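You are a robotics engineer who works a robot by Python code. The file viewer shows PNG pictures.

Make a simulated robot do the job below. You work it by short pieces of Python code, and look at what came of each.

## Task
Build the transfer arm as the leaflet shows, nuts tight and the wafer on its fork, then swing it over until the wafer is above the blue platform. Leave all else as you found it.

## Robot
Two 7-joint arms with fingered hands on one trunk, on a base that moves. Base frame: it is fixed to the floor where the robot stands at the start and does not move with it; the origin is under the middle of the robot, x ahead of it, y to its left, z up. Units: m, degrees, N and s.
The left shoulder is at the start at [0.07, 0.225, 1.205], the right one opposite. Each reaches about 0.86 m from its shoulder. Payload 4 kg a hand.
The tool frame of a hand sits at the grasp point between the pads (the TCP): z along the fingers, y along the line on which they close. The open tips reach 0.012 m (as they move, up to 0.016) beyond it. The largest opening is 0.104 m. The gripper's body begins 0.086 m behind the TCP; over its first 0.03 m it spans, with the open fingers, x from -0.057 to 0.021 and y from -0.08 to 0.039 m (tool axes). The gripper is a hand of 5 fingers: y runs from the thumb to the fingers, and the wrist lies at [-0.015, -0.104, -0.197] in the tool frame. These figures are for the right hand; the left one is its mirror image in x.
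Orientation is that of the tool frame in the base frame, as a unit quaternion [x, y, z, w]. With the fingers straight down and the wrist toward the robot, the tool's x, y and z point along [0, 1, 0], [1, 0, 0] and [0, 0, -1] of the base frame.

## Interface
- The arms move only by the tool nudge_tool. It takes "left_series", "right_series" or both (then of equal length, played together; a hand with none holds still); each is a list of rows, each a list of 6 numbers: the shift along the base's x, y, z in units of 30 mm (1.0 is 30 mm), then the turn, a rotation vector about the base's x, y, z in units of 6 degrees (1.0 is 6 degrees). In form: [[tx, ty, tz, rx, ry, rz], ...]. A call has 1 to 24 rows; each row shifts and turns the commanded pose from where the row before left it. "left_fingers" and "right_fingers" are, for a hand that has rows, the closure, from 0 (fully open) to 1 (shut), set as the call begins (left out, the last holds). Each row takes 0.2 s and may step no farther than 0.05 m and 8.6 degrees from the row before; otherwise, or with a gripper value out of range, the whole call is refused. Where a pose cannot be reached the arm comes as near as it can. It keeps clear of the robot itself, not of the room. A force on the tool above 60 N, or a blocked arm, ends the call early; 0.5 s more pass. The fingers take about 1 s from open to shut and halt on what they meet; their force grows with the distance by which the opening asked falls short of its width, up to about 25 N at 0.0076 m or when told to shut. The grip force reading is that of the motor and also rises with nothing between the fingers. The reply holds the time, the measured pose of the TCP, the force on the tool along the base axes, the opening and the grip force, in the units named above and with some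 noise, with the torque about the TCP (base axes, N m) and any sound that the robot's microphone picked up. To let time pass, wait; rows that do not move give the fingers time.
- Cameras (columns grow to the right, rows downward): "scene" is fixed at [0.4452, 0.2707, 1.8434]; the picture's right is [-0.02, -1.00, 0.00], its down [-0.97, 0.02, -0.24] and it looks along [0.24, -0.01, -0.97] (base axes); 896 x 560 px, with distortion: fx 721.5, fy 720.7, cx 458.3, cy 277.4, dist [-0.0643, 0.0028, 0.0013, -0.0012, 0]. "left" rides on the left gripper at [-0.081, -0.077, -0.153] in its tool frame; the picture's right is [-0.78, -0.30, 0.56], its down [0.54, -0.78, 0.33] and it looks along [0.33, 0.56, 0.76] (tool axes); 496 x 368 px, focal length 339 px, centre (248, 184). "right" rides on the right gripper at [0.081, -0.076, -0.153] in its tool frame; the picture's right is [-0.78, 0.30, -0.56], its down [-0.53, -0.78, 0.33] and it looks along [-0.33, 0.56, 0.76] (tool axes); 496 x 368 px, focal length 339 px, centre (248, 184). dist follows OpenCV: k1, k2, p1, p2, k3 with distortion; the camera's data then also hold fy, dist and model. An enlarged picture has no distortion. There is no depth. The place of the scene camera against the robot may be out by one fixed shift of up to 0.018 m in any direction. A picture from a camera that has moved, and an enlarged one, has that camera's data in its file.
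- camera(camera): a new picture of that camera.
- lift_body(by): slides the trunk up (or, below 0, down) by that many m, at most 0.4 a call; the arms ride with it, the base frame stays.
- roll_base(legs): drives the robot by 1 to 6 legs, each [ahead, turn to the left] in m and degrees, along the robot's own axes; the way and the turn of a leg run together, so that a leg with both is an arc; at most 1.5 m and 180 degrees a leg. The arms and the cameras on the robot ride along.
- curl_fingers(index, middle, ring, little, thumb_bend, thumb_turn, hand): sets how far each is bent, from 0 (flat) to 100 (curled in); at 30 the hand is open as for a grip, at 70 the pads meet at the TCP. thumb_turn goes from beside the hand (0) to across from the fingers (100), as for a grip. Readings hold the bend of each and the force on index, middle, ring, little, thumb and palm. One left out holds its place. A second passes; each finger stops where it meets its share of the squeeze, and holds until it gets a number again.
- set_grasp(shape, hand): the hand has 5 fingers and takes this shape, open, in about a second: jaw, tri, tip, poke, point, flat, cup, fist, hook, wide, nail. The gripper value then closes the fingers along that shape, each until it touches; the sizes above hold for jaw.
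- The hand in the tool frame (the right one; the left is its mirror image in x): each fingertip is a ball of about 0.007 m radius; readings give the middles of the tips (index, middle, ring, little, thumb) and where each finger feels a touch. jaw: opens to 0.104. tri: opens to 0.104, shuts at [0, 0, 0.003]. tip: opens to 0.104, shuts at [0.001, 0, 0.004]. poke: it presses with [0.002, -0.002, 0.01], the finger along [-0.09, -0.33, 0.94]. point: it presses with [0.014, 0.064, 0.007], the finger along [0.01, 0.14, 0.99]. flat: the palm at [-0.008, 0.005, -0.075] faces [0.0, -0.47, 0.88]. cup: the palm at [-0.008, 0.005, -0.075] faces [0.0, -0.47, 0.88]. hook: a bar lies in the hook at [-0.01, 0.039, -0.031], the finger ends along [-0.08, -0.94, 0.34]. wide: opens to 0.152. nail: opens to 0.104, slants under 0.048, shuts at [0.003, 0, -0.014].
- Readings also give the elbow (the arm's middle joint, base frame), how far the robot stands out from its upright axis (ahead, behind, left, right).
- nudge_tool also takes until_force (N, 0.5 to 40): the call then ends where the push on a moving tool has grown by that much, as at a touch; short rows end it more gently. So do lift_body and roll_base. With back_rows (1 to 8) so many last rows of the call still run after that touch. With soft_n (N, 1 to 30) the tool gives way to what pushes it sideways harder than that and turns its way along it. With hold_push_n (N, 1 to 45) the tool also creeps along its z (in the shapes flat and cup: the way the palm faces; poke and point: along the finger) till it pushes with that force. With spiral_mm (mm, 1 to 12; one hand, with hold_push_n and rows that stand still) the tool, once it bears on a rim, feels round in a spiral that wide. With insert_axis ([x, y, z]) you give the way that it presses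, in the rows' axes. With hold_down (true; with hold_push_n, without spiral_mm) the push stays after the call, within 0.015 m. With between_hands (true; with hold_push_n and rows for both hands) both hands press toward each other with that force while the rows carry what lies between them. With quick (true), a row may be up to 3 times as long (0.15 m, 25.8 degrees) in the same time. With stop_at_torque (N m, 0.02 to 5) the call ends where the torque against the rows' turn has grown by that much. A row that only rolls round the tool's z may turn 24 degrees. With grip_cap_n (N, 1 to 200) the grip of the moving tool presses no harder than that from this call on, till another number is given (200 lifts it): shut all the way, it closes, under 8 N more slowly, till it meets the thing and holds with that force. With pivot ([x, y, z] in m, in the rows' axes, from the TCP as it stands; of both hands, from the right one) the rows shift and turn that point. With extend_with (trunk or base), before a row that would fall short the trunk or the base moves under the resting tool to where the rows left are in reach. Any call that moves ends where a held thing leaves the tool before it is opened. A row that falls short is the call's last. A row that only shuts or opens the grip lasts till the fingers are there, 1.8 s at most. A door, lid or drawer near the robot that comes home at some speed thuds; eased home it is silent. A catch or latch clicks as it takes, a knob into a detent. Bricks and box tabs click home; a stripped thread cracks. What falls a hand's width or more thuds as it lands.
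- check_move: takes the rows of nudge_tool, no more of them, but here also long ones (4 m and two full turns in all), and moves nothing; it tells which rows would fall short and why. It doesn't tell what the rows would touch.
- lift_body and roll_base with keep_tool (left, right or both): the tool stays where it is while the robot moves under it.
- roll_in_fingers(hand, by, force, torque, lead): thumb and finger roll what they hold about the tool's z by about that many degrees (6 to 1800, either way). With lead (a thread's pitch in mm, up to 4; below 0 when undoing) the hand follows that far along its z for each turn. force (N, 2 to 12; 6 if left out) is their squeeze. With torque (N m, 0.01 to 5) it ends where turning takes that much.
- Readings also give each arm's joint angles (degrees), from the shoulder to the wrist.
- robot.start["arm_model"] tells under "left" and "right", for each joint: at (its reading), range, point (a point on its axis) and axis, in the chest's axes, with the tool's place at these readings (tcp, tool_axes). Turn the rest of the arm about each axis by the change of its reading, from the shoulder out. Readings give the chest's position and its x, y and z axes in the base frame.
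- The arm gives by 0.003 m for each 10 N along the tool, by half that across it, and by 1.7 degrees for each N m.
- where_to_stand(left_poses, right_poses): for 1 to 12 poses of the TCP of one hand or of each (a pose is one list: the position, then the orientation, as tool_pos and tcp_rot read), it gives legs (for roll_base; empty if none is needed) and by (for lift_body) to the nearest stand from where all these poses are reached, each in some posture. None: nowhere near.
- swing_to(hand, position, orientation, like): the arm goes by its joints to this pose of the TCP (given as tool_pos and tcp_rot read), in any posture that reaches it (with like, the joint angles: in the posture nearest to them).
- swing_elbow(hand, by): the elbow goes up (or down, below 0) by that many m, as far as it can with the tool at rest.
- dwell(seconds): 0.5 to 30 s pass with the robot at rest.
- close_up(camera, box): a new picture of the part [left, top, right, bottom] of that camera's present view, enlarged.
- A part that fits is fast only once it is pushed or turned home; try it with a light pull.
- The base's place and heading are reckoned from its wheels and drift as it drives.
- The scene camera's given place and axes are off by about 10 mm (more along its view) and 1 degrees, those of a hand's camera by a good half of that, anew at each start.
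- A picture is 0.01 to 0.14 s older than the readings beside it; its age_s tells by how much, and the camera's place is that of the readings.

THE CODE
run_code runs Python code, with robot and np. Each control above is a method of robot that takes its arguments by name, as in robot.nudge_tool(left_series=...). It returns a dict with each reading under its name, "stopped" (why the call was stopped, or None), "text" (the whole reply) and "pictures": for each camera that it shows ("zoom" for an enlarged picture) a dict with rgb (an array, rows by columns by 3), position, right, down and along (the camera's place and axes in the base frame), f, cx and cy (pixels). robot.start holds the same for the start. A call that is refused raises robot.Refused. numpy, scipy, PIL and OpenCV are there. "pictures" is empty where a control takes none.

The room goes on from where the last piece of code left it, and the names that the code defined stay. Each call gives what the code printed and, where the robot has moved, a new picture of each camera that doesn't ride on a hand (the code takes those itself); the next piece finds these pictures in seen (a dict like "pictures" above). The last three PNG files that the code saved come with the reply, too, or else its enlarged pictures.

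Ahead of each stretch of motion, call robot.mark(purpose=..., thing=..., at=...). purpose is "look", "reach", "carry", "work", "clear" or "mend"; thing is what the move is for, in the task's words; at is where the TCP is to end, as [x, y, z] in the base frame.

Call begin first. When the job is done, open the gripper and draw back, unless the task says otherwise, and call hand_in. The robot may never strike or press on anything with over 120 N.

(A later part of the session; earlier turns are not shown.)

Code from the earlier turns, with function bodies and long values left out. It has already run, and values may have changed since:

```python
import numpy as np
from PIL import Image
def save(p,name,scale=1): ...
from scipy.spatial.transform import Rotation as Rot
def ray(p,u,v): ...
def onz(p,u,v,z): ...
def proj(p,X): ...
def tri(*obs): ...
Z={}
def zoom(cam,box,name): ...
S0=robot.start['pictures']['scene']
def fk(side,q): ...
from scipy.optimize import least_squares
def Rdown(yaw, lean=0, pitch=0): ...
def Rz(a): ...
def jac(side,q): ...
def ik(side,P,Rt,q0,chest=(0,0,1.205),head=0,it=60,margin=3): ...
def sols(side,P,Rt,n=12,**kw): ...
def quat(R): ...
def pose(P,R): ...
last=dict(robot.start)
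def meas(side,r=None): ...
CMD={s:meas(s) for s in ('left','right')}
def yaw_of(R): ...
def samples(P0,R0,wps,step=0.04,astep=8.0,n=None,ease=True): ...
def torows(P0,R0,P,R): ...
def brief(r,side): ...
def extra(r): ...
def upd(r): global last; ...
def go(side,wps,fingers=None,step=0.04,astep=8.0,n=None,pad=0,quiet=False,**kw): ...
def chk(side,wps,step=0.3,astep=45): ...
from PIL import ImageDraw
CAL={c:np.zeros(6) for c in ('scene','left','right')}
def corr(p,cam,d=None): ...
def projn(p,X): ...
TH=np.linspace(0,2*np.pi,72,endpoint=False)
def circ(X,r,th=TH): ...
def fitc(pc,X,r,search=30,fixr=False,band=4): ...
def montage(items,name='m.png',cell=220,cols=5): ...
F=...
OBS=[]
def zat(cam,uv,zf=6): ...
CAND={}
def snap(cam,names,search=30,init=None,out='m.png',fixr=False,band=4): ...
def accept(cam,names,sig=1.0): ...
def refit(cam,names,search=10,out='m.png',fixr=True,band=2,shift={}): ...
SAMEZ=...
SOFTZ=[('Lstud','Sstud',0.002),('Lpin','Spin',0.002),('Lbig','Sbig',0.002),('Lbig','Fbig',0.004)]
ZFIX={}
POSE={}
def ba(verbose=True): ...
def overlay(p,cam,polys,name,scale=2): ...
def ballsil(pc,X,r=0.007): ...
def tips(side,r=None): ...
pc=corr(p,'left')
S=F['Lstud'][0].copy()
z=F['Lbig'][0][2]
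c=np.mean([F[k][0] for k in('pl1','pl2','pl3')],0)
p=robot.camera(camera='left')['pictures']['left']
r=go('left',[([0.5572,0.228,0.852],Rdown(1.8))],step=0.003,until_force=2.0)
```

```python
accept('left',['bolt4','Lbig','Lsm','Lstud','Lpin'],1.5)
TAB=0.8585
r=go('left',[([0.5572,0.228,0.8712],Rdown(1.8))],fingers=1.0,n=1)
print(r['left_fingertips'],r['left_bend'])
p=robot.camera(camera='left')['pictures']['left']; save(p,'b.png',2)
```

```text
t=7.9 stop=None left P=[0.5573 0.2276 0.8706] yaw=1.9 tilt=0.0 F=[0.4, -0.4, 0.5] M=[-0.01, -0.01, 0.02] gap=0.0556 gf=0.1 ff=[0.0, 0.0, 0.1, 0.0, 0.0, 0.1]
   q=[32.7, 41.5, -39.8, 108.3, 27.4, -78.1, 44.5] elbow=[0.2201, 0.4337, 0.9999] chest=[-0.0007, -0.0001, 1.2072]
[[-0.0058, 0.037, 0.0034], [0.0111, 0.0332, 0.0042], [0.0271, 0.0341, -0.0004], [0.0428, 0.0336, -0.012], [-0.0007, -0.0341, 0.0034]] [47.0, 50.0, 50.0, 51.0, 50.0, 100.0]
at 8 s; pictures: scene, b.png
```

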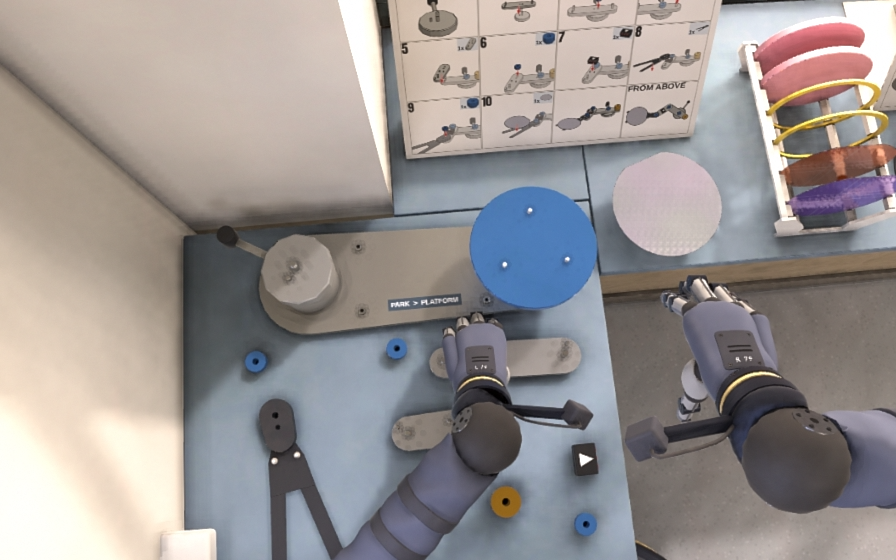

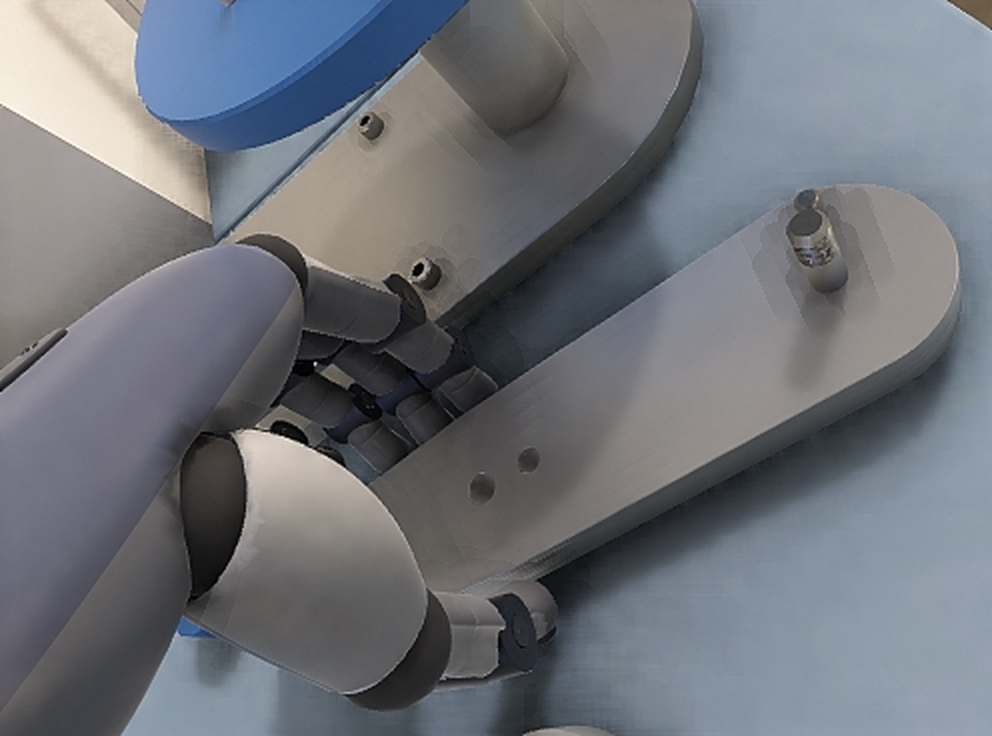

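```python
def grip(side,f,**kw):
    r=upd(robot.nudge_tool(**{side+'_series':[[0.]*6],side+'_fingers':f},**kw)); brief(r,side); extra(r); print('   tips',r[side+'_fingertips']); return r
r=grip('left',1.0)
import inspect
PS=[0.0008,0.001]
def ba(verbose=True):
    names=sorted({o['name'] for o in OBS}); ni={n:i for i,n in enumerate(names)}
    poses=sorted({o['pose'] for o in OBS if o['cam']!='scene'}); pi={p:i for i,p in enumerate(poses)}
    cams=['scene','left','right']
    x0=np.r_[np.concatenate([CAL[c] for c in cams]),np.concatenate([POSE.get(p,np.zeros(6)) for p in poses]),np.concatenate([F[n][0] for n in names])]
    Xp=np.array([F[n][0] for n in names],float); k0=18+6*len(poses)
    Rn=np.array([np.column_stack([o['p']['right'],o['p']['down'],o['p']['along']]) for o in OBS]); U,_,Vt=np.linalg.svd(Rn); Rn=U@Vt
    Pn=np.array([o['p']['position'] for o in OBS]); ff=np.array([[o['p']['f'],o['p'].get('fy',o['p']['f'])] for o in OBS]); cc=np.array([[o['p']['cx'],o['p']['cy']] for o in OBS]); uv=np.array([o['uv'] for o in OBS]); sg=np.array([o['sig'] for o in OBS])
    ci=np.array([cams.index(o['cam']) for o in OBS]); oi=np.array([ni[o['name']] for o in OBS]); qi=np.array([pi.get(o['pose'],len(poses)) for o in OBS])
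    def rep(x):
        d=x[:18].reshape(3,6)[ci]+np.vstack([x[18:k0].reshape(-1,6),np.zeros(6)])[qi]; X=x[k0:].reshape(-1,3)[oi]
        R=Rn@Rot.from_rotvec(d[:,3:]).as_matrix(); P=Pn+np.einsum('nij,nj->ni',Rn,d[:,:3]); c=np.einsum('nji,nj->ni',R,X-P)
        return cc+ff*c[:,:2]/c[:,2:]-uv
    def res(x):
        X=x[k0:].reshape(-1,3); e=(rep(x)/sg[:,None]).ravel(); e=e*np.sqrt(2/(np.sqrt(1+e**2/4)+1))
        r=[e,x[:6]/([.012,.012,.016]+[.017]*3),x[6:12]/([.005]*3+[.01]*3),x[12:18]/([.005]*3+[.01]*3),(x[18:k0].reshape(-1,6)/([PS[0]]*3+[PS[1]]*3)).ravel(),(X[:,2]-Xp[:,2])/0.05]
        r.append([(X[ni[a],2]-X[ni[b],2])/0.0001 for a,b in SAMEZ if a in ni and b in ni]); r.append([(X[ni[a],2]-X[ni[b],2])/s for a,b,s in SOFTZ if a in ni and b in ni]); r.append([(X[ni[a],2]-z)/s for a,(z,s) in ZFIX.items() if a in ni])
        r.append([(np.linalg.norm((X[ni[a]]-X[ni[b]])[:2])-d)/s for a,b,d,s in DIST if a in ni and b in ni])
        return np.concatenate(r)
    s=least_squares(res,x0,x_scale=1e-3); x=s.x; cov=np.linalg.inv(s.jac.T@s.jac); sd=np.sqrt(np.diag(cov))
    for i,c in enumerate(cams): CAL[c]=x[6*i:6*i+6]
    for p,i in pi.items(): POSE[p]=x[18+6*i:24+6*i]
    for n,i in ni.items(): F[n][0]=x[k0+3*i:k0+3*i+3]
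    e=np.linalg.norm(rep(x),axis=1); print('rms px',np.sqrt((e**2).mean()).round(2),'cost',round(s.cost,1),'n',len(OBS),'worst',[(OBS[i]['cam'],OBS[i]['name'],int(i),float(round(e[i],1))) for i in np.argsort(-e)[:4]])
    for i,c in enumerate(cams): print(c,(CAL[c][:3]*1000).round(1),np.degrees(CAL[c][3:]).round(2),'+-',(sd[6*i:6*i+3]*1000).round(1),np.degrees(sd[6*i+3:6*i+6]).round(2))
    if verbose:
        for n,i in ni.items():
            if verbose is True or n in verbose: print(f'{n:9s}',F[n][0],(sd[k0+3*i:k0+3*i+3]*1000).round(1))
DIST=[]
OBS[:]=[o for o in OBS if not(o['cam']=='right' and o['name']=='wafer')]
ZFIX['Lbig']=(TAB+0.012,0.0015)
ba()
def hd(a,b): d=(F[b][0]-F[a][0])[:2]; return round(1000*np.linalg.norm(d),2),round(np.degrees(np.arctan2(d[1],d[0])),1)
for a,b in [('Lbig','Lsm'),('Lbig','Lstud'),('Lplain','Lbig'),('Lstud','Lpin'),('Sbig','Ssm'),('Sbig','Sstud'),('Sstud','Spin'),('Fbig','Fsm'),('hubstud','hubpin')]: print(a,b,hd(a,b))
print({k[1]:(v*1000).round(1) for k,v in POSE.items()})
p=robot.camera(camera='left')['pictures']['left']; save(p,'b.png',2)
```

```text
t=8.8 stop=None left P=[0.5568 0.2277 0.8705] yaw=1.9 tilt=0.0 F=[-0.9, 0.3, -0.1] M=[0.02, -0.02, -0.07] gap=0.0411 gf=25.0 ff=[10.8, 5.5, 2.6, 0.0, 19.8, 0.0]
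   q=[32.7, 41.5, -39.8, 108.3, 27.4, -78.1, 44.5] elbow=[0.2201, 0.4337, 0.9999] chest=[-0.001, -0.0, 1.2072]
   tips [[-0.0052, 0.0292, 0.0035], [0.0103, 0.0277, 0.0038], [0.0276, 0.0269, 0.0002], [0.0426, 0.0253, -0.0118], [0.0001, -0.0276, 0.0041]]
rms px 0.4 cost 13.9 n 67 worst [('left', 'Lsm', 64, 1.2), ('left', 'Lbig', 63, 0.9), ('left', 'bolt4', 62, 0.9), ('right', 'Lstud', 38, 0.8)]
scene [ 2.8 14.5 12.8] [-0.03  0.11 -0.03] +- [4.  4.8 3.1] [0.27 0.15 0.2 ]
left [ 5.1  0.8 -1.4] [ 0.09 -0.36 -0.56] +- [3.  3.3 2.6] [0.2  0.14 0.16]
right [-7.2 -3.3  7.7] [-0.1   0.29  0.2 ] +- [3.1 3.3 2.7] [0.23 0.21 0.23]
Fbig      [0.4907 0.5053 0.8682] [3.8 3.6 1.6]
Fsm       [0.4751 0.5016 0.8682] [3.8 3.6 1.6]
Lbig      [0.5572 0.2235 0.8718] [3.6 3.5 1.4]
Lpin      [0.5758 0.1186 0.881 ] [3.6 3.5 1.5]
Lplain    [0.5551 0.2815 0.8942] [3.6 3.5 1.4]
Lsm       [0.5576 0.2076 0.8718] [3.6 3.5 1.4]
Lstud     [0.5605 0.1235 0.8961] [3.6 3.5 1.5]
Sbig      [0.474  0.2307 0.871 ] [3.6 3.5 1.9]
Spin      [0.4715 0.3441 0.8794] [3.7 3.5 1.5]
Ssm       [0.4724 0.2466 0.871 ] [3.6 3.5 1.9]
Sstud     [0.4635 0.3301 0.8929] [3.6 3.5 1.5]
bolt1     [0.7173 0.3973 0.8742] [3.9 3.6 1.5]
bolt2     [0.6275 0.3915 0.8743] [3.7 3.6 1.5]
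bolt4     [0.6383 0.223  0.8742] [3.6 3.5 1.5]
cw        [0.3737 0.2062 0.862 ] [ 4.8  4.8 50. ]
hubpin    [0.6541 0.4725 0.9601] [3.7 3.6 1.6]
hubstud   [0.6677 0.4642 0.9772] [3.7 3.6 1.6]
knob      [0.7128 0.5542 0.9617] [3.8 3.7 1.7]
nutA      [0.5618 0.5331 0.8732] [3.9 3.7 1.5]
nutB      [0.5751 0.3449 0.8732] [3.7 3.5 1.5]
nutC      [0.3439 0.1063 0.8732] [3.7 3.7 1.5]
pl1       [0.7321 0.1689 0.9679] [3.6 3.5 1.5]
pl2       [0.6622 0.2034 0.9679] [3.5 3.5 1.5]
pl3       [0.6673 0.1257 0.9679] [3.5 3.5 1.5]
plat      [0.6946 0.1626 0.935 ] [15.   6.9 50. ]
wafer     [ 0.7526 -0.0217  0.9182] [17.9 16.4 50. ]
Lbig Lsm (np.float64(15.94), np.float64(-88.4))
Lbig Lstud (np.float64(100.05), np.float64(-88.1))
Lplain Lbig (np.float64(58.05), np.float64(-88.0))
Lstud Lpin (np.float64(16.05), np.float64(-17.8))
Sbig Ssm (np.float64(15.93), np.float64(95.9))
Sbig Sstud (np.float64(99.94), np.float64(96.0))
Sstud Spin (np.float64(16.04), np.float64(60.3))
Fbig Fsm (np.float64(16.01), np.float64(-166.6))
hubstud hubpin (np.float64(15.92), np.float64(148.6))
{(np.float64(0.3123), np.float64(0.3896), np.float64(1.2216)): array([-0.2,  0. , -0.5,  0.2,  0.3,  0.5]), (np.float64(0.4525), np.float64(0.1214), np.float64(1.2635)): array([-0.2, -0.1,  0.2, -0. ,  0.1,  0. ]), (np.float64(0.4242), np.float64(0.2457), np.float64(1.1829)): array([-0.5, -0.3,  0.4, -0.3, -0.4, -0.7]), (np.float64(0.4744), np.float64(0.1469), np.float64(1.1074)): array([ 0.4, -0.2, -0. ,  0.1,  0.1, -0.2]), (np.float64(0.4846), np.float64(0.1441), np.float64(1.0228)): array([ 0.4,  0.5,  0. ,  0.1, -0.1,  0.3])}
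at 9 s; pictures: scene, b.png
```

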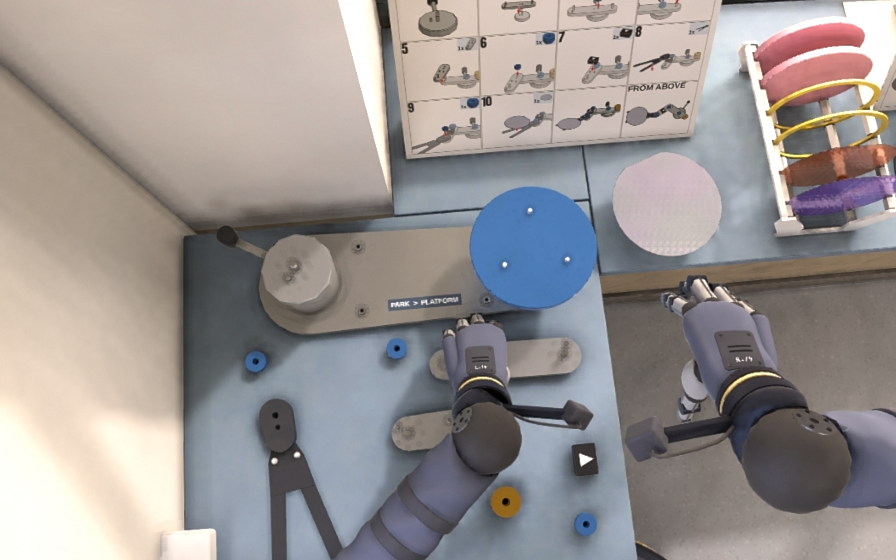

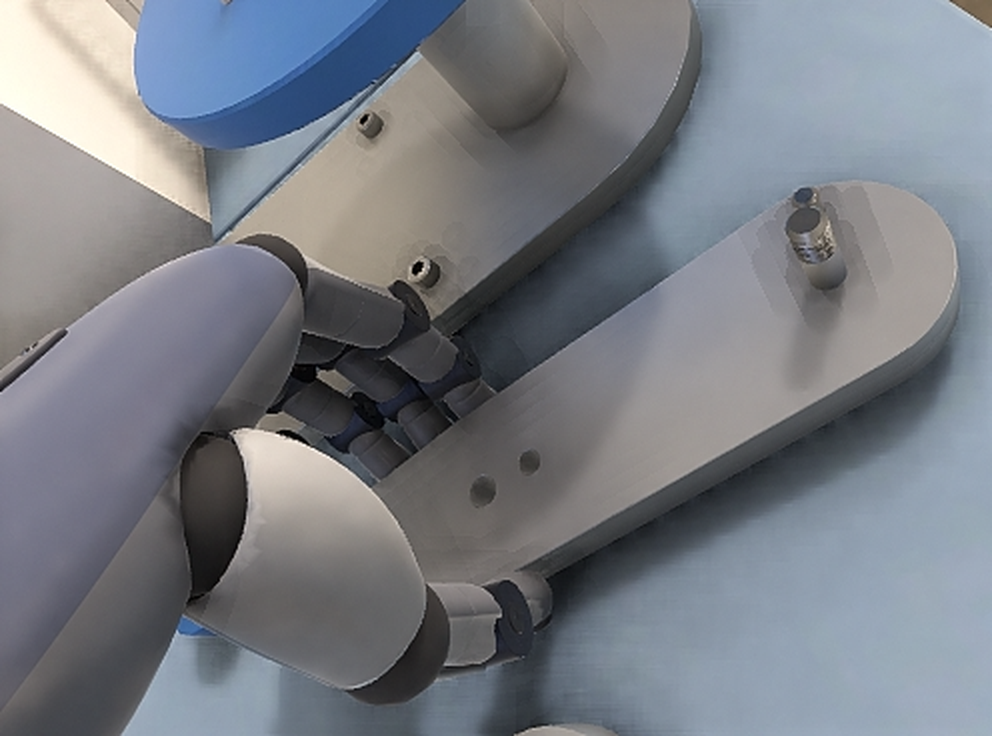

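```python
pc=corr(S0,'scene')
print('fork right edge',onz(pc,303,455,0.861),onz(pc,318,487,0.861),onz(pc,345,557,0.861),'plate edge',onz(pc,340,332,0.868))
robot.mark(purpose='carry',thing='long link',at=[0.505,0.413,0.871])
r=go('left',[([0.555,0.229,0.895],Rdown(1.8))],step=0.012,pad=2)
p=robot.camera(camera='left')['pictures']['left']; save(p,'b.png',2)
```

```text
fork right edge [0.4389 0.4691 0.861 ] [0.3979 0.4487 0.861 ] [0.3107 0.4131 0.861 ] plate edge [0.5996 0.4215 0.868 ]
t=10.1 stop=None left P=[0.5553 0.2273 0.8942] yaw=1.9 tilt=0.2 F=[0.0, -0.4, -3.3] M=[0.1, 0.0, 0.0] gap=0.0375 gf=24.6 ff=[13.9, 7.0, 3.0, 0.1, 23.8, 0.0]
   q=[34.7, 41.9, -38.7, 110.7, 29.3, -81.9, 44.4] elbow=[0.2286, 0.4371, 1.0073] chest=[-0.0002, 0.0001, 1.2072]
at 10 s; pictures: scene, b.png
```

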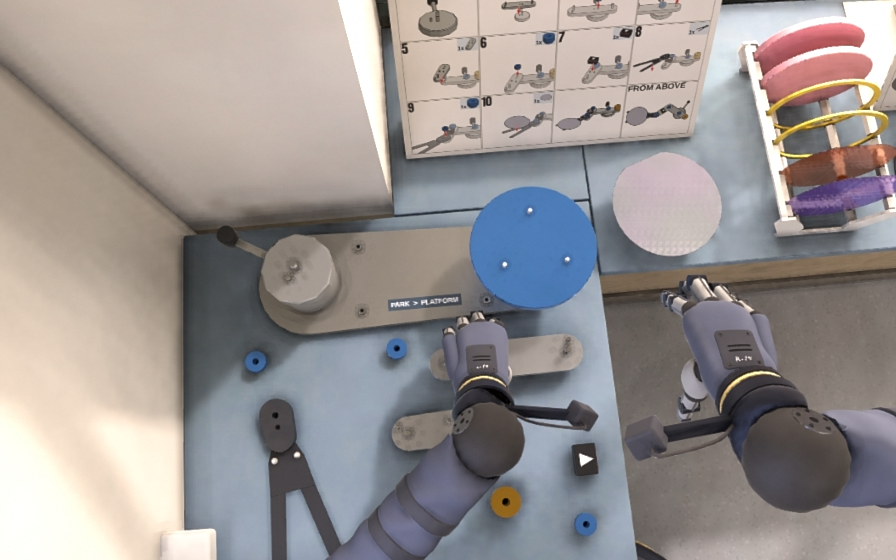

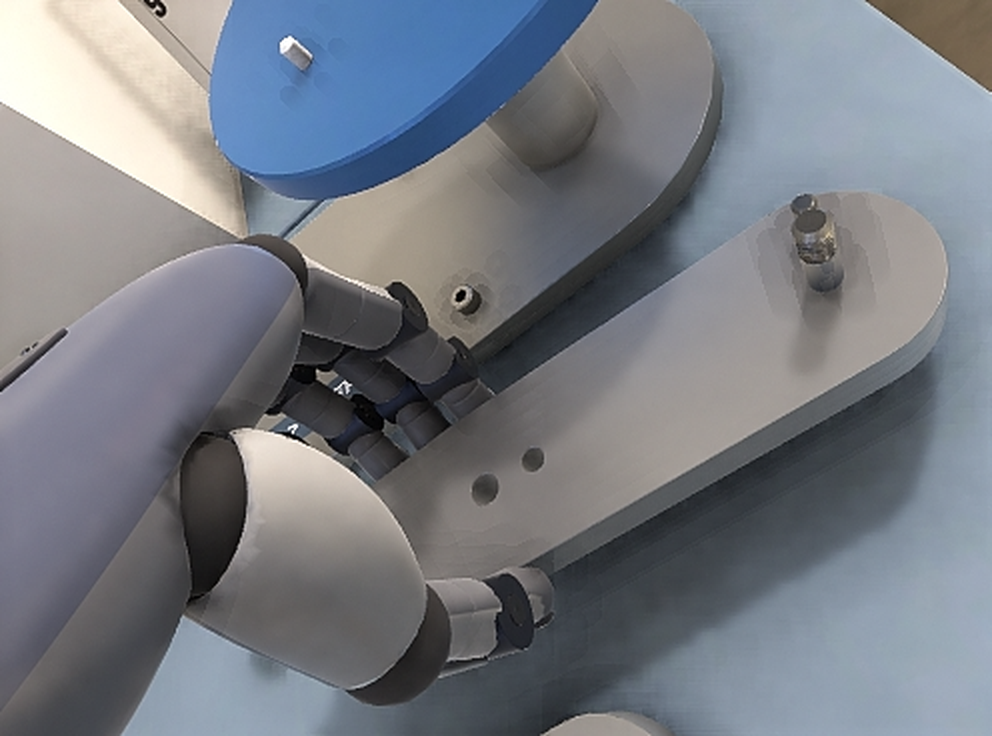

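```python
def mkmodel(o,ax,names):
    O=F[o][0]; d=(F[ax][0]-O)[:2]; R=Rz(np.degrees(np.arctan2(d[1],d[0])))
    return {n:R.T@(F[n][0]-O) for n in names}
ML=mkmodel('Lbig','Lstud',['Lbig','Lsm','Lstud','Lpin','Lplain']); MS=mkmodel('Sbig','Sstud',['Sbig','Ssm','Sstud','Spin'])
print(ML); print(MS)
def setF(M,P,R,suf):
    for n,v in M.items(): F[n+suf]=[P+R@v,F[n][1]]
def pnp(M,obs,P,R,flat=None):
    # obs: list of (model name, cam, cand key); flat: prior sigma on tilt in deg
    def res(x):
        RR=Rot.from_rotvec(x[3:]).as_matrix()@R; e=[]
        for n,cam,k in obs:
            c=CAND[(cam,k)]; e+=list(projn(corr(c['p'],cam),P+x[:3]+RR@M[n])[0]-c['uv'])
        e+=list(x[:3]/0.01)
        if flat: e+=list(np.degrees(RR[:2,2])/flat)
        return np.array(e)
    s=least_squares(res,np.zeros(6),x_scale=1e-3); x=s.x; RR=Rot.from_rotvec(x[3:]).as_matrix()@R
    sd=np.sqrt(np.diag(np.linalg.inv(s.jac.T@s.jac)))
    print('pnp P',P+x[:3],'ypr',Rot.from_matrix(RR).as_euler('ZYX',degrees=True).round(2),'res',s.fun[:2*len(obs)].round(1),'sd',(sd[:3]*1000).round(2),np.degrees(sd[3:]).round(2))
    return P+x[:3],RR
P0=F['Lbig'][0]+[-0.002,0,0.024]; R0=Rz(-88.1); setF(ML,P0,R0,'_h')
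snap('left',['Lbig_h','Lsm_h','Lstud_h','Lpin_h'],search=70,out='m1.png',band=3)
Pl,Rl=pnp(ML,[(n,'left',n+'_h') for n in ['Lbig','Lsm','Lstud','Lpin']],P0,R0)
print(last['left_fingertips']); print((tips('left')-Pl)@Rl)
zoom('left',[200,250,310,340],'t')
```

```text
{'Lbig': array([0., 0., 0.]), 'Lsm': array([ 0.0159, -0.0001,  0.    ]), 'Lstud': array([ 0.1001, -0.    ,  0.0243]), 'Lpin': array([0.1055, 0.0151, 0.0092]), 'Lplain': array([-0.058 , -0.0001,  0.0224])}
{'Sbig': array([0., 0., 0.]), 'Ssm': array([ 0.0159, -0.    , -0.    ]), 'Sstud': array([0.0999, 0.    , 0.0219]), 'Spin': array([ 0.113 , -0.0094,  0.0084])}
pnp P [0.5545 0.2223 0.8956] ypr [-85.14   4.32  -0.19] res [-0.  -0.6  0.   0.6  0.1 -0.1 -0.1 -0. ] sd [0.1  0.05 0.15] [0.2  0.27 0.13]
[[-0.0048, 0.0286, 0.0041], [0.0117, 0.0273, 0.0047], [0.028, 0.0257, 0.0004], [0.0425, 0.0243, -0.0118], [-0.0018, -0.0277, 0.0032]]
[[ 0.0017  0.0295 -0.0053]
 [-0.0147  0.0291 -0.0071]
 [-0.0314  0.0283 -0.004 ]
 [-0.0467  0.0276  0.0071]
 [-0.0042 -0.0265 -0.005 ]]
at 10 s; pictures: m1.png, t.png
```

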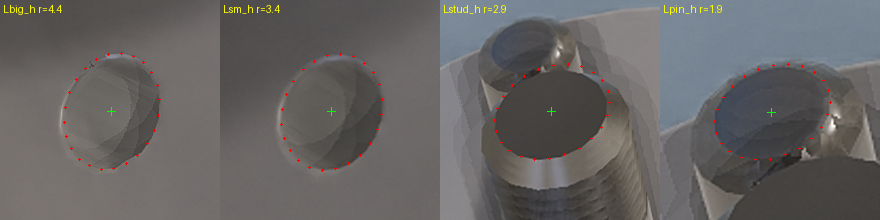

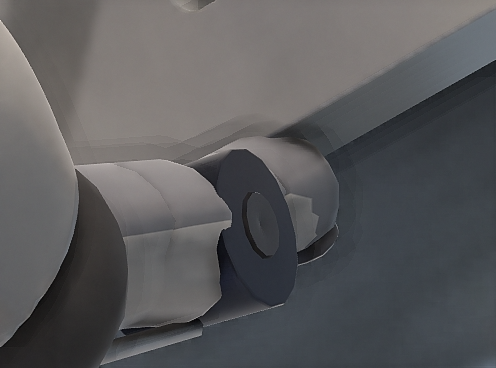

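```python
r=go('left',[([0.548,0.245,0.935],Rdown(-3)),([0.525,0.34,0.94],Rdown(-48)),([0.507,0.411,0.925],Rdown(-90)),([0.507,0.411,0.895],Rdown(-92))],step=0.035,astep=7.5)
p=robot.camera(camera='left')['pictures']['left']; save(p,'b.png',2)
```

```text
t=14.0 stop=None left P=[0.5069 0.4077 0.8955] yaw=-91.8 tilt=0.1 F=[-0.5, 0.0, -4.1] M=[0.01, -0.07, 0.01] gap=0.0373 gf=25.1 ff=[12.8, 7.6, 3.8, 0.0, 24.2, 0.0]
   q=[42.0, 55.0, -30.5, 69.2, 97.4, -96.2, -88.8] elbow=[0.2165, 0.4895, 1.0715] chest=[-0.0001, 0.0017, 1.2081]
at 14 s; pictures: scene, b.png
```

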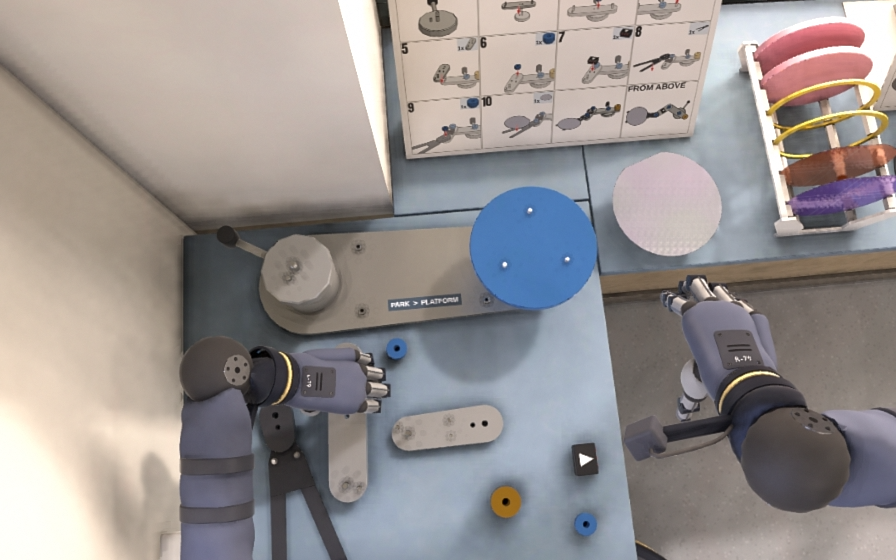

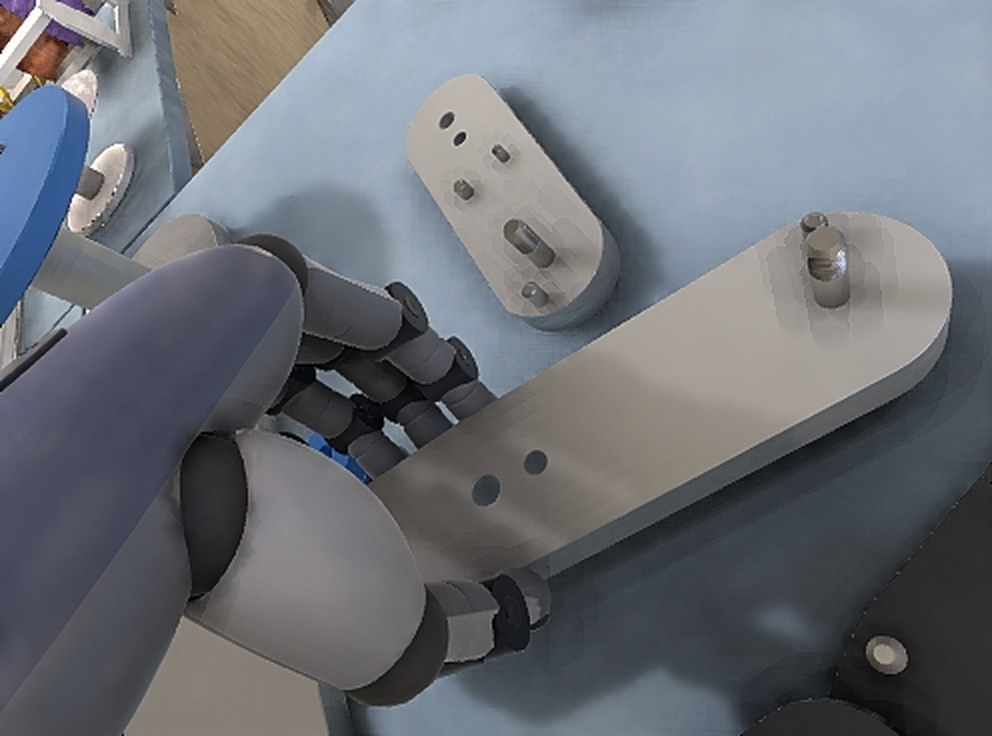

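```python
def campose_tool(p,side):
    # tool pose implied by a hand picture
    Rc=np.column_stack([p['right'],p['down'],p['along']]); R=Rc@MOUNT[side][1].T; return p['position']-R@MOUNT[side][0],R
MOUNT={}
for s,k in (('left','L0hub'),('right','R0plat')):
    p=Z[k]; Rt=Rdown(0); Rc=np.column_stack([p['right'],p['down'],p['along']]); MOUNT[s]=(np.array([-0.081,-0.077,-0.153]) if s=='left' else np.array([0.081,-0.076,-0.153]),Rt.T@Rc)
full=snap('left',['Sbig','Ssm','Sstud','Spin'],search=70,out='m1.png',band=3)
print(campose_tool(full,'left')[0],CMD['left'][0])
zoom('left',[0,20,140,140],'L1wafer')
```

```text
[0.5077 0.4085 0.8948] [0.507 0.411 0.895]
at 14 s; pictures: m1.png, L1wafer.png
```

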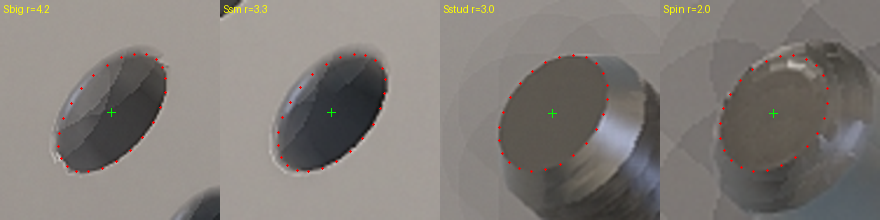

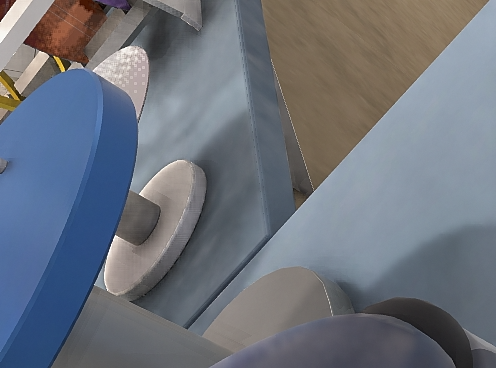

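```python
accept('left',['Sbig','Ssm','Sstud','Spin'],1.5)
r=go('left',[([0.507,0.412,0.8715],Rdown(-92))],step=0.007,until_force=7)
robot.mark(purpose='clear',thing='long link',at=[0.495,0.412,0.93])
r=grip('left',0.37)
ba(['Sbig','Sstud','hubstud','hubpin','Fbig','Lbig'])
```

```text
t=15.6 stop=None left P=[0.506  0.4094 0.8719] yaw=-91.6 tilt=0.5 F=[-0.6, -0.3, -2.6] M=[-0.02, 0.08, -0.01] gap=0.0376 gf=25.6 ff=[13.8, 7.6, 3.0, 0.0, 24.3, 0.1]
   q=[40.7, 53.8, -31.0, 67.1, 96.5, -94.8, -91.0] elbow=[0.2141, 0.4827, 1.0644] chest=[-0.0003, 0.0015, 1.2081]
t=16.9 stop=None left P=[0.5063 0.4099 0.8716] yaw=-91.7 tilt=0.3 F=[-0.6, 0.5, -0.3] M=[0.03, -0.03, -0.03] gap=0.0646 gf=0.1 ff=[0.1, 0.0, 0.0, 0.0, 0.0, 0.1]
   q=[40.7, 53.8, -30.9, 67.0, 96.4, -94.7, -91.2] elbow=[0.2167, 0.4847, 1.0637] chest=[-0.0005, 0.0012, 1.2081]
   tips [[-0.0055, 0.0392, 0.0039], [0.0111, 0.04, 0.0043], [0.0277, 0.0402, 0.0012], [0.0409, 0.04, -0.0117], [-0.0001, -0.0407, 0.0035]]
rms px 0.39 cost 14.1 n 71 worst [('left', 'Lsm', 64, 1.2), ('left', 'bolt4', 62, 0.9), ('left', 'Lbig', 63, 0.9), ('right', 'Lstud', 38, 0.8)]
scene [ 3.2 13.2 13.2] [0.04 0.1  0.  ] +- [2.6 4.  3. ] [0.24 0.15 0.19]
left [ 4.7 -1.1 -0.1] [ 0.15 -0.38 -0.55] +- [1.2 1.2 1.5] [0.18 0.13 0.16]
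right [-6.5 -4.7  9. ] [-0.07  0.33  0.25] +- [1.9 2.  1.7] [0.22 0.2  0.21]
Fbig      [0.4934 0.5052 0.8681] [1.  1.  1.6]
Lbig      [0.5598 0.2233 0.8717] [0.8 1.  1.4]
Sbig      [0.4766 0.2306 0.8704] [0.9 1.  1.5]
Sstud     [0.4662 0.33   0.8926] [0.8 0.9 1.5]
hubpin    [0.6567 0.4723 0.9602] [0.9 1.  1.6]
hubstud   [0.6703 0.464  0.9773] [0.9 1.  1.6]
at 17 s; pictures: scene
```

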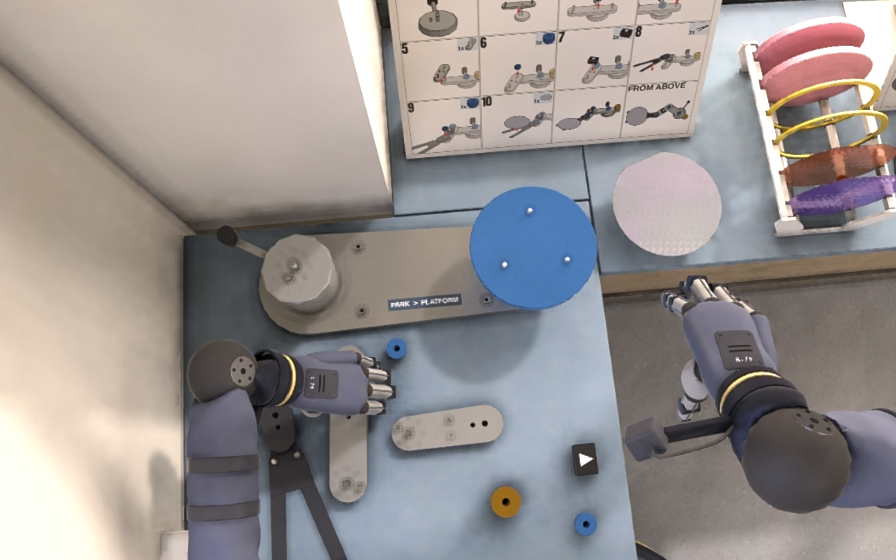

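```python
setF(ML,np.array([0.504,0.409,F['Lbig'][0][2]]),Rz(-179),'_2')
snap('left',['Lbig_2','Lsm_2','Lstud_2','Lpin_2','Sstud','Spin'],search=70,out='m1.png',band=3)
P2,R2=pnp(ML,[(n,'left',n+'_2') for n in ['Lbig','Lsm','Lstud','Lpin']],F['Lbig_2'][0],Rz(-179),flat=0.05)
setF(ML,P2,R2,'_2')
a2=Rot.from_matrix(R2).as_euler('ZYX',degrees=True)[0]%360
G2=P2+R2@np.array([0.023,0,0]); gy=a2-90; print(G2,gy)
t=chk('left',[([0.5,0.41,0.93],Rdown(-90)),([0.5,0.41,0.93],Rdown(0)),([0.5,0.41,0.93],Rdown(gy)),([G2[0],G2[1],0.871],Rdown(gy)),([0.55,0.45,1.0],Rdown(75)),([0.651,0.476,1.0],Rdown(58.6)),([0.651,0.476,0.96],Rdown(58.6))])
```

```text
pnp P [0.5047 0.4103 0.8726] ypr [-179.78   -0.     -0.  ] res [-0.1 -1.   0.1  1.   0.4 -0.1 -0.4  0. ] sd [0.04 0.1  0.13] [0.05 0.05 0.06]
[0.4817 0.4102 0.8726] 90.22350959970885
10 rows: every row is in reach
left fingertips at the last pose, as now bent (base frame): [[0.676, 0.506, 0.956], [0.662, 0.514, 0.956], [0.648, 0.523, 0.959], [0.636, 0.53, 0.972], [0.63, 0.439, 0.957]]
at 17 s; pictures: scene, m1.png
```

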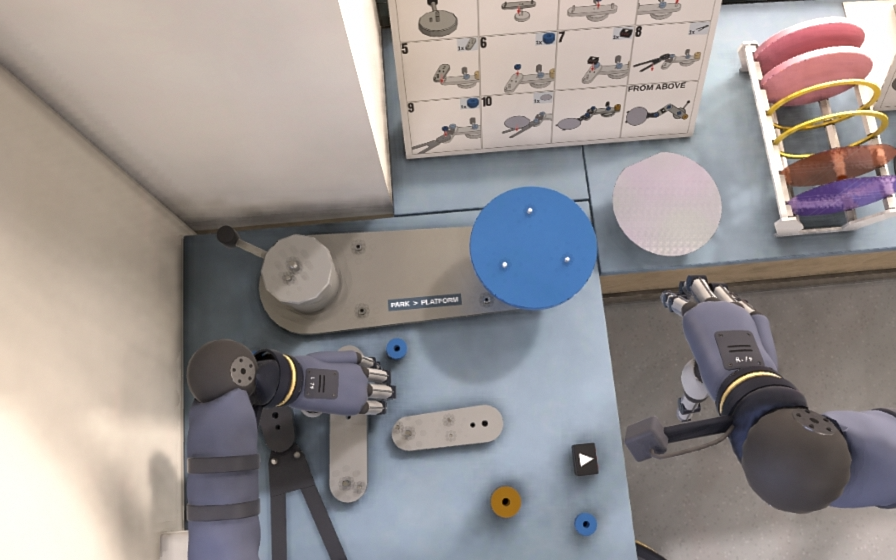

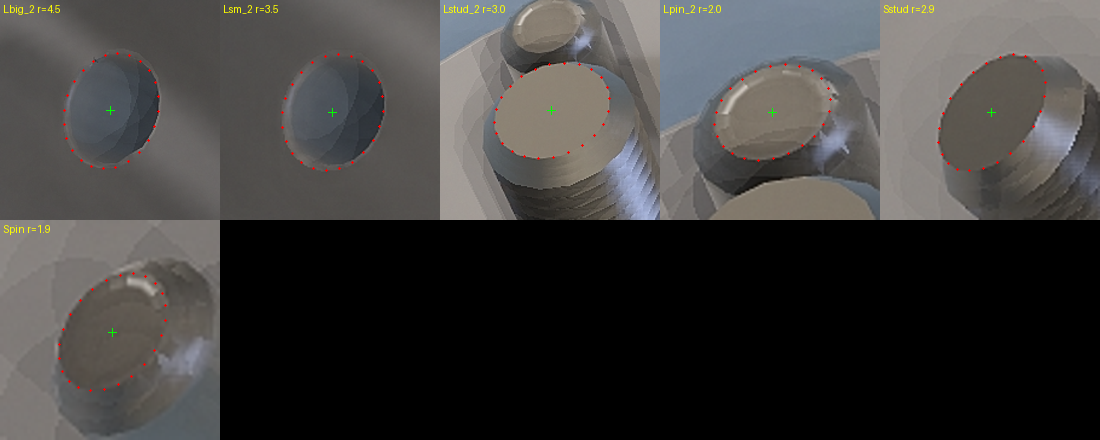

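```python
accept('left',['Lbig_2','Lsm_2','Lstud_2','Lpin_2','Sstud','Spin'],1.5)
SAMEZ+= [('Lbig','Lbig_2'),('Lsm','Lsm_2'),('Lstud','Lstud_2'),('Lpin','Lpin_2'),('Lplain','Lplain_2')]
r=go('left',[([0.506,0.411,0.90],Rdown(-92)),([0.482,0.410,0.93],Rdown(-85))],step=0.025)
robot.mark(purpose='reach',thing='long link',at=[0.482,0.410,0.871])
r=go('left',[([0.482,0.410,0.93],Rdown(0)),([0.482,0.410,0.93],Rdown(90.2))],astep=16,pad=1)
full=snap('left',['Lbig_2','Lsm_2','Lplain_2','Lstud_2','Lpin_2','nutA','Fbig','Fsm'],search=60,out='m1.png',band=3); save(full,'b.png',2)
```

```text
t=18.7 stop=None left P=[0.4818 0.4077 0.9296] yaw=-85.1 tilt=0.2 F=[0.1, 0.5, -0.3] M=[-0.01, 0.02, -0.02] gap=0.0646 gf=0.1 ff=[0.1, 0.0, 0.1, 0.1, 0.0, 0.0]
   q=[36.7, 62.8, -27.2, 80.5, 103.2, -91.5, -78.3] elbow=[0.1785, 0.5111, 1.0915] chest=[-0.0004, 0.0012, 1.2077]
t=21.9 stop=None left P=[0.4813 0.4088 0.9279] yaw=90.3 tilt=0.1 F=[0.4, 0.2, 0.2] M=[0.01, -0.05, -0.03] gap=0.0646 gf=0.0 ff=[0.0, 0.0, 0.1, 0.0, 0.1, 0.0]
   q=[61.0, 60.6, -67.7, 106.8, 47.2, -115.2, 127.1] elbow=[0.2282, 0.5018, 1.1273] chest=[0.0004, -0.0003, 1.2073]
at 22 s; pictures: scene, m1.png, b.png
```

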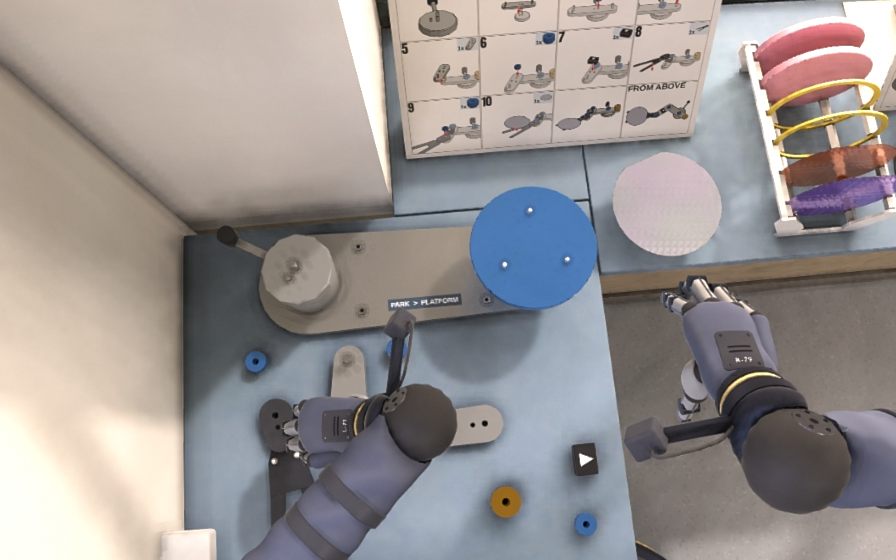

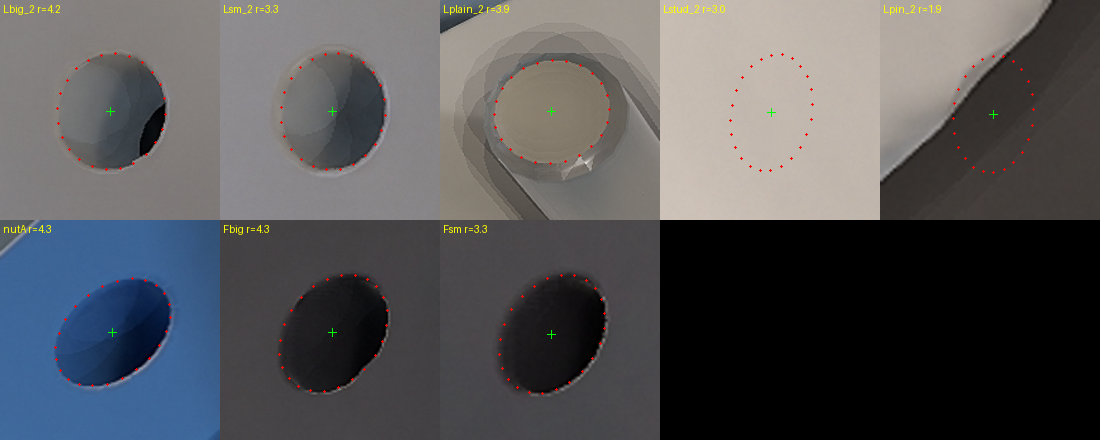

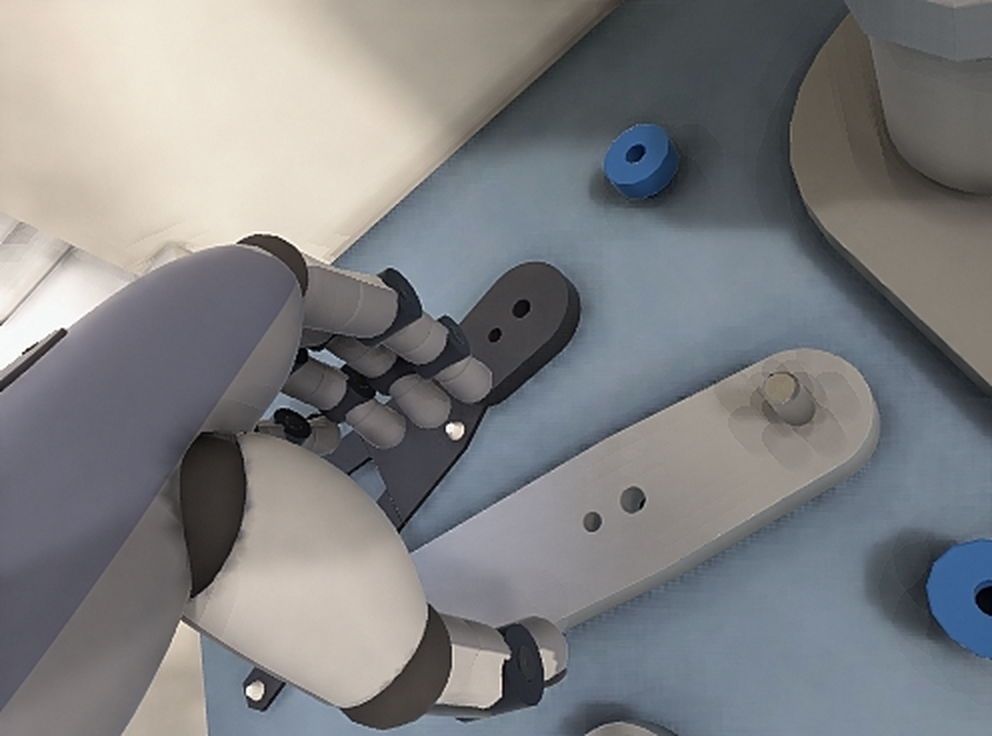

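```python
accept('left',['Lbig_2','Lsm_2','Lplain_2','nutA','Fbig','Fsm'],1.5)
snap('scene',['Lplain_2'],search=20,out='m1.png',fixr=True,band=2); accept('scene',['Lplain_2'])
ba(['Lbig_2','Lsm_2','Lstud_2','Lplain_2','hubstud','hubpin','Fbig','nutA'])
print(hd('Lplain_2','Lstud_2'),hd('hubstud','hubpin'))
a2=hd('Lplain_2','Lstud_2')[1]%360; G2=F['Lbig_2'][0]+Rz(a2)@np.array([0.023,0,0]); gy=a2-90; print(G2,gy)
r=go('left',[([G2[0],G2[1],0.885],Rdown(gy))],step=0.025)
r=go('left',[([G2[0],G2[1],0.8708],Rdown(gy))],step=0.005,until_force=3)
p=robot.camera(camera='left')['pictures']['left']; save(p,'b.png',2)
```

```text
rms px 0.38 cost 16.1 n 84 worst [('left', 'Lsm', 64, 1.2), ('left', 'Lbig', 63, 0.9), ('left', 'bolt4', 62, 0.9), ('scene', 'Spin', 17, 0.9)]
scene [ 2.2 14.1 12.7] [0.11 0.12 0.08] +- [2.3 3.4 2.8] [0.2  0.14 0.17]
left [ 4.4 -0.1  0.1] [ 0.28 -0.4  -0.53] +- [1.  0.8 1.3] [0.14 0.12 0.14]
right [-7.2 -4.8  8.5] [-0.07  0.37  0.33] +- [1.8 1.8 1.6] [0.22 0.19 0.19]
Fbig      [0.4939 0.5062 0.8678] [0.6 0.6 1.4]
Lbig_2    [0.5057 0.4096 0.8717] [0.4 0.5 1.4]
Lplain_2  [0.5635 0.4096 0.894 ] [0.5 0.5 1.4]
Lsm_2     [0.4897 0.4095 0.8717] [0.4 0.5 1.4]
Lstud_2   [0.4051 0.4091 0.8959] [0.6 0.7 1.5]
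hubpin    [0.6571 0.473  0.9602] [0.7 0.7 1.5]
hubstud   [0.6707 0.4647 0.9774] [0.8 0.7 1.5]
nutA      [0.5651 0.5338 0.873 ] [0.7 0.7 1.4]
(np.float64(158.47), np.float64(-179.8)) (np.float64(15.9), np.float64(148.4))
[0.4827 0.4095 0.8717] 90.19999999999999
t=22.9 stop=None left P=[0.4841 0.408  0.8847] yaw=90.2 tilt=0.2 F=[-0.2, -0.6, 0.6] M=[0.0, 0.0, 0.01] gap=0.0646 gf=0.0 ff=[0.1, 0.0, 0.0, 0.0, 0.0, 0.0]
   q=[56.5, 59.0, -69.2, 104.3, 43.9, -110.6, 128.8] elbow=[0.2279, 0.5003, 1.1142] chest=[0.0007, -0.0005, 1.2073]
t=24.1 stop=None left P=[0.4824 0.4076 0.8714] yaw=90.3 tilt=0.1 F=[0.6, 0.8, -0.4] M=[-0.01, 0.03, -0.01] gap=0.0646 gf=0.0 ff=[0.0, 0.0, 0.0, 0.0, 0.0, 0.0]
   q=[56.5, 58.7, -71.4, 103.0, 43.5, -108.4, 129.9] elbow=[0.2292, 0.4967, 1.1065] chest=[0.0006, -0.0006, 1.2078]
at 24 s; pictures: scene, m1.png, b.png
```

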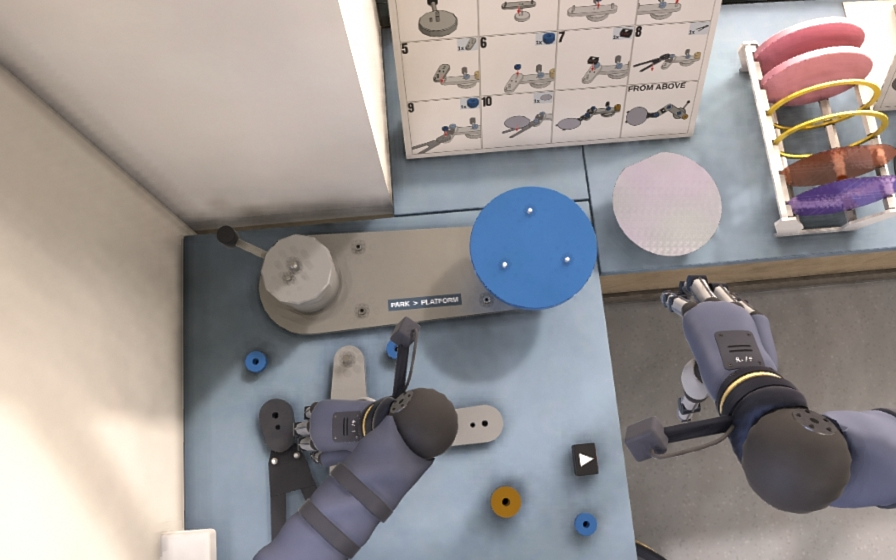

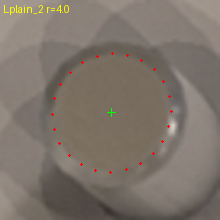

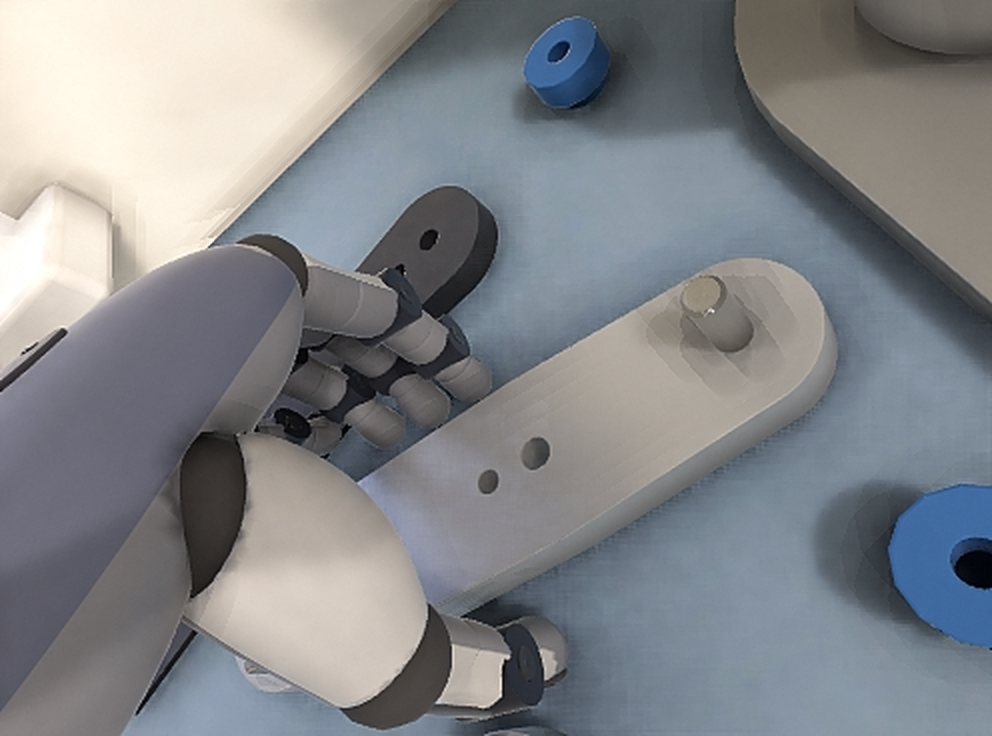

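```python
CMD['left']=(CMD['left'][0]+[0,-0.002,0],CMD['left'][1])
r=grip('left',1.0)
robot.mark(purpose='carry',thing='long link',at=[0.651,0.477,0.96])
def lift(by,**kw):
    z0=last['chest position'][2]
    r=upd(robot.lift_body(by=by,**kw))
    for s in ('left','right'):
        if kw.get('keep_tool') not in (s,'both'): CMD[s]=(CMD[s][0]+[0,0,by],CMD[s][1])
    brief(r,'left'); extra(r); print('CMD',CMD['left'][0]); return r
r=lift(0.135)
def held(M,names,P,R,search=70,out='m1.png',flat=None,cam='left'):
    setF(M,P,R,'_h'); full=snap(cam,[n+'_h' for n in names],search=search,out=out,band=3)
    Pl,Rl=pnp(M,[(n,cam,n+'_h') for n in names],P,R,flat=flat)
    return Pl,Rl,full
ML=mkmodel('Lbig','Lstud',['Lbig','Lsm','Lstud','Lpin','Lplain'])
Pl,Rl,full=held(ML,['Lbig','Lsm','Lplain'],F['Lbig_2'][0]+[0,0,0.135],Rz(180.2),flat=3); save(full,'b.png',2)
```

```text
t=26.0 stop=None left P=[0.4822 0.4076 0.8712] yaw=90.2 tilt=0.1 F=[-1.2, -0.9, -0.3] M=[0.01, -0.02, 0.04] gap=0.0391 gf=24.7 ff=[13.3, 6.1, 3.3, 0.0, 22.5, 0.0]
   q=[56.4, 58.7, -71.4, 103.1, 43.5, -108.4, 129.8] elbow=[0.2292, 0.4967, 1.1065] chest=[0.0005, -0.0004, 1.2078]
   tips [[-0.0057, 0.0286, 0.0043], [0.011, 0.0291, 0.0033], [0.028, 0.0286, -0.0003], [0.0412, 0.0252, -0.0122], [-0.0009, -0.0279, 0.0032]]
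t=28.2 stop=None left P=[0.4834 0.4088 1.0049] yaw=90.3 tilt=0.2 F=[-0.5, 0.5, -4.4] M=[0.01, -0.04, -0.01] gap=0.0384 gf=24.5 ff=[13.3, 6.4, 4.2, 0.0, 23.9, 0.1]
   q=[56.4, 58.8, -71.3, 103.2, 43.6, -108.5, 129.8] elbow=[0.2285, 0.4988, 1.2421] chest=[0.0012, 0.0002, 1.3417]
CMD [0.4827 0.4075 1.0058]
pnp P [0.5052 0.4082 1.0068] ypr [-177.97    1.09   -1.91] res [ 1.1 -0.2 -0.9  0.1 -0.2  0.1] sd [1.13 1.43 2.68] [1.73 2.26 1.31]
at 28 s; pictures: scene, m1.png, b.png
```

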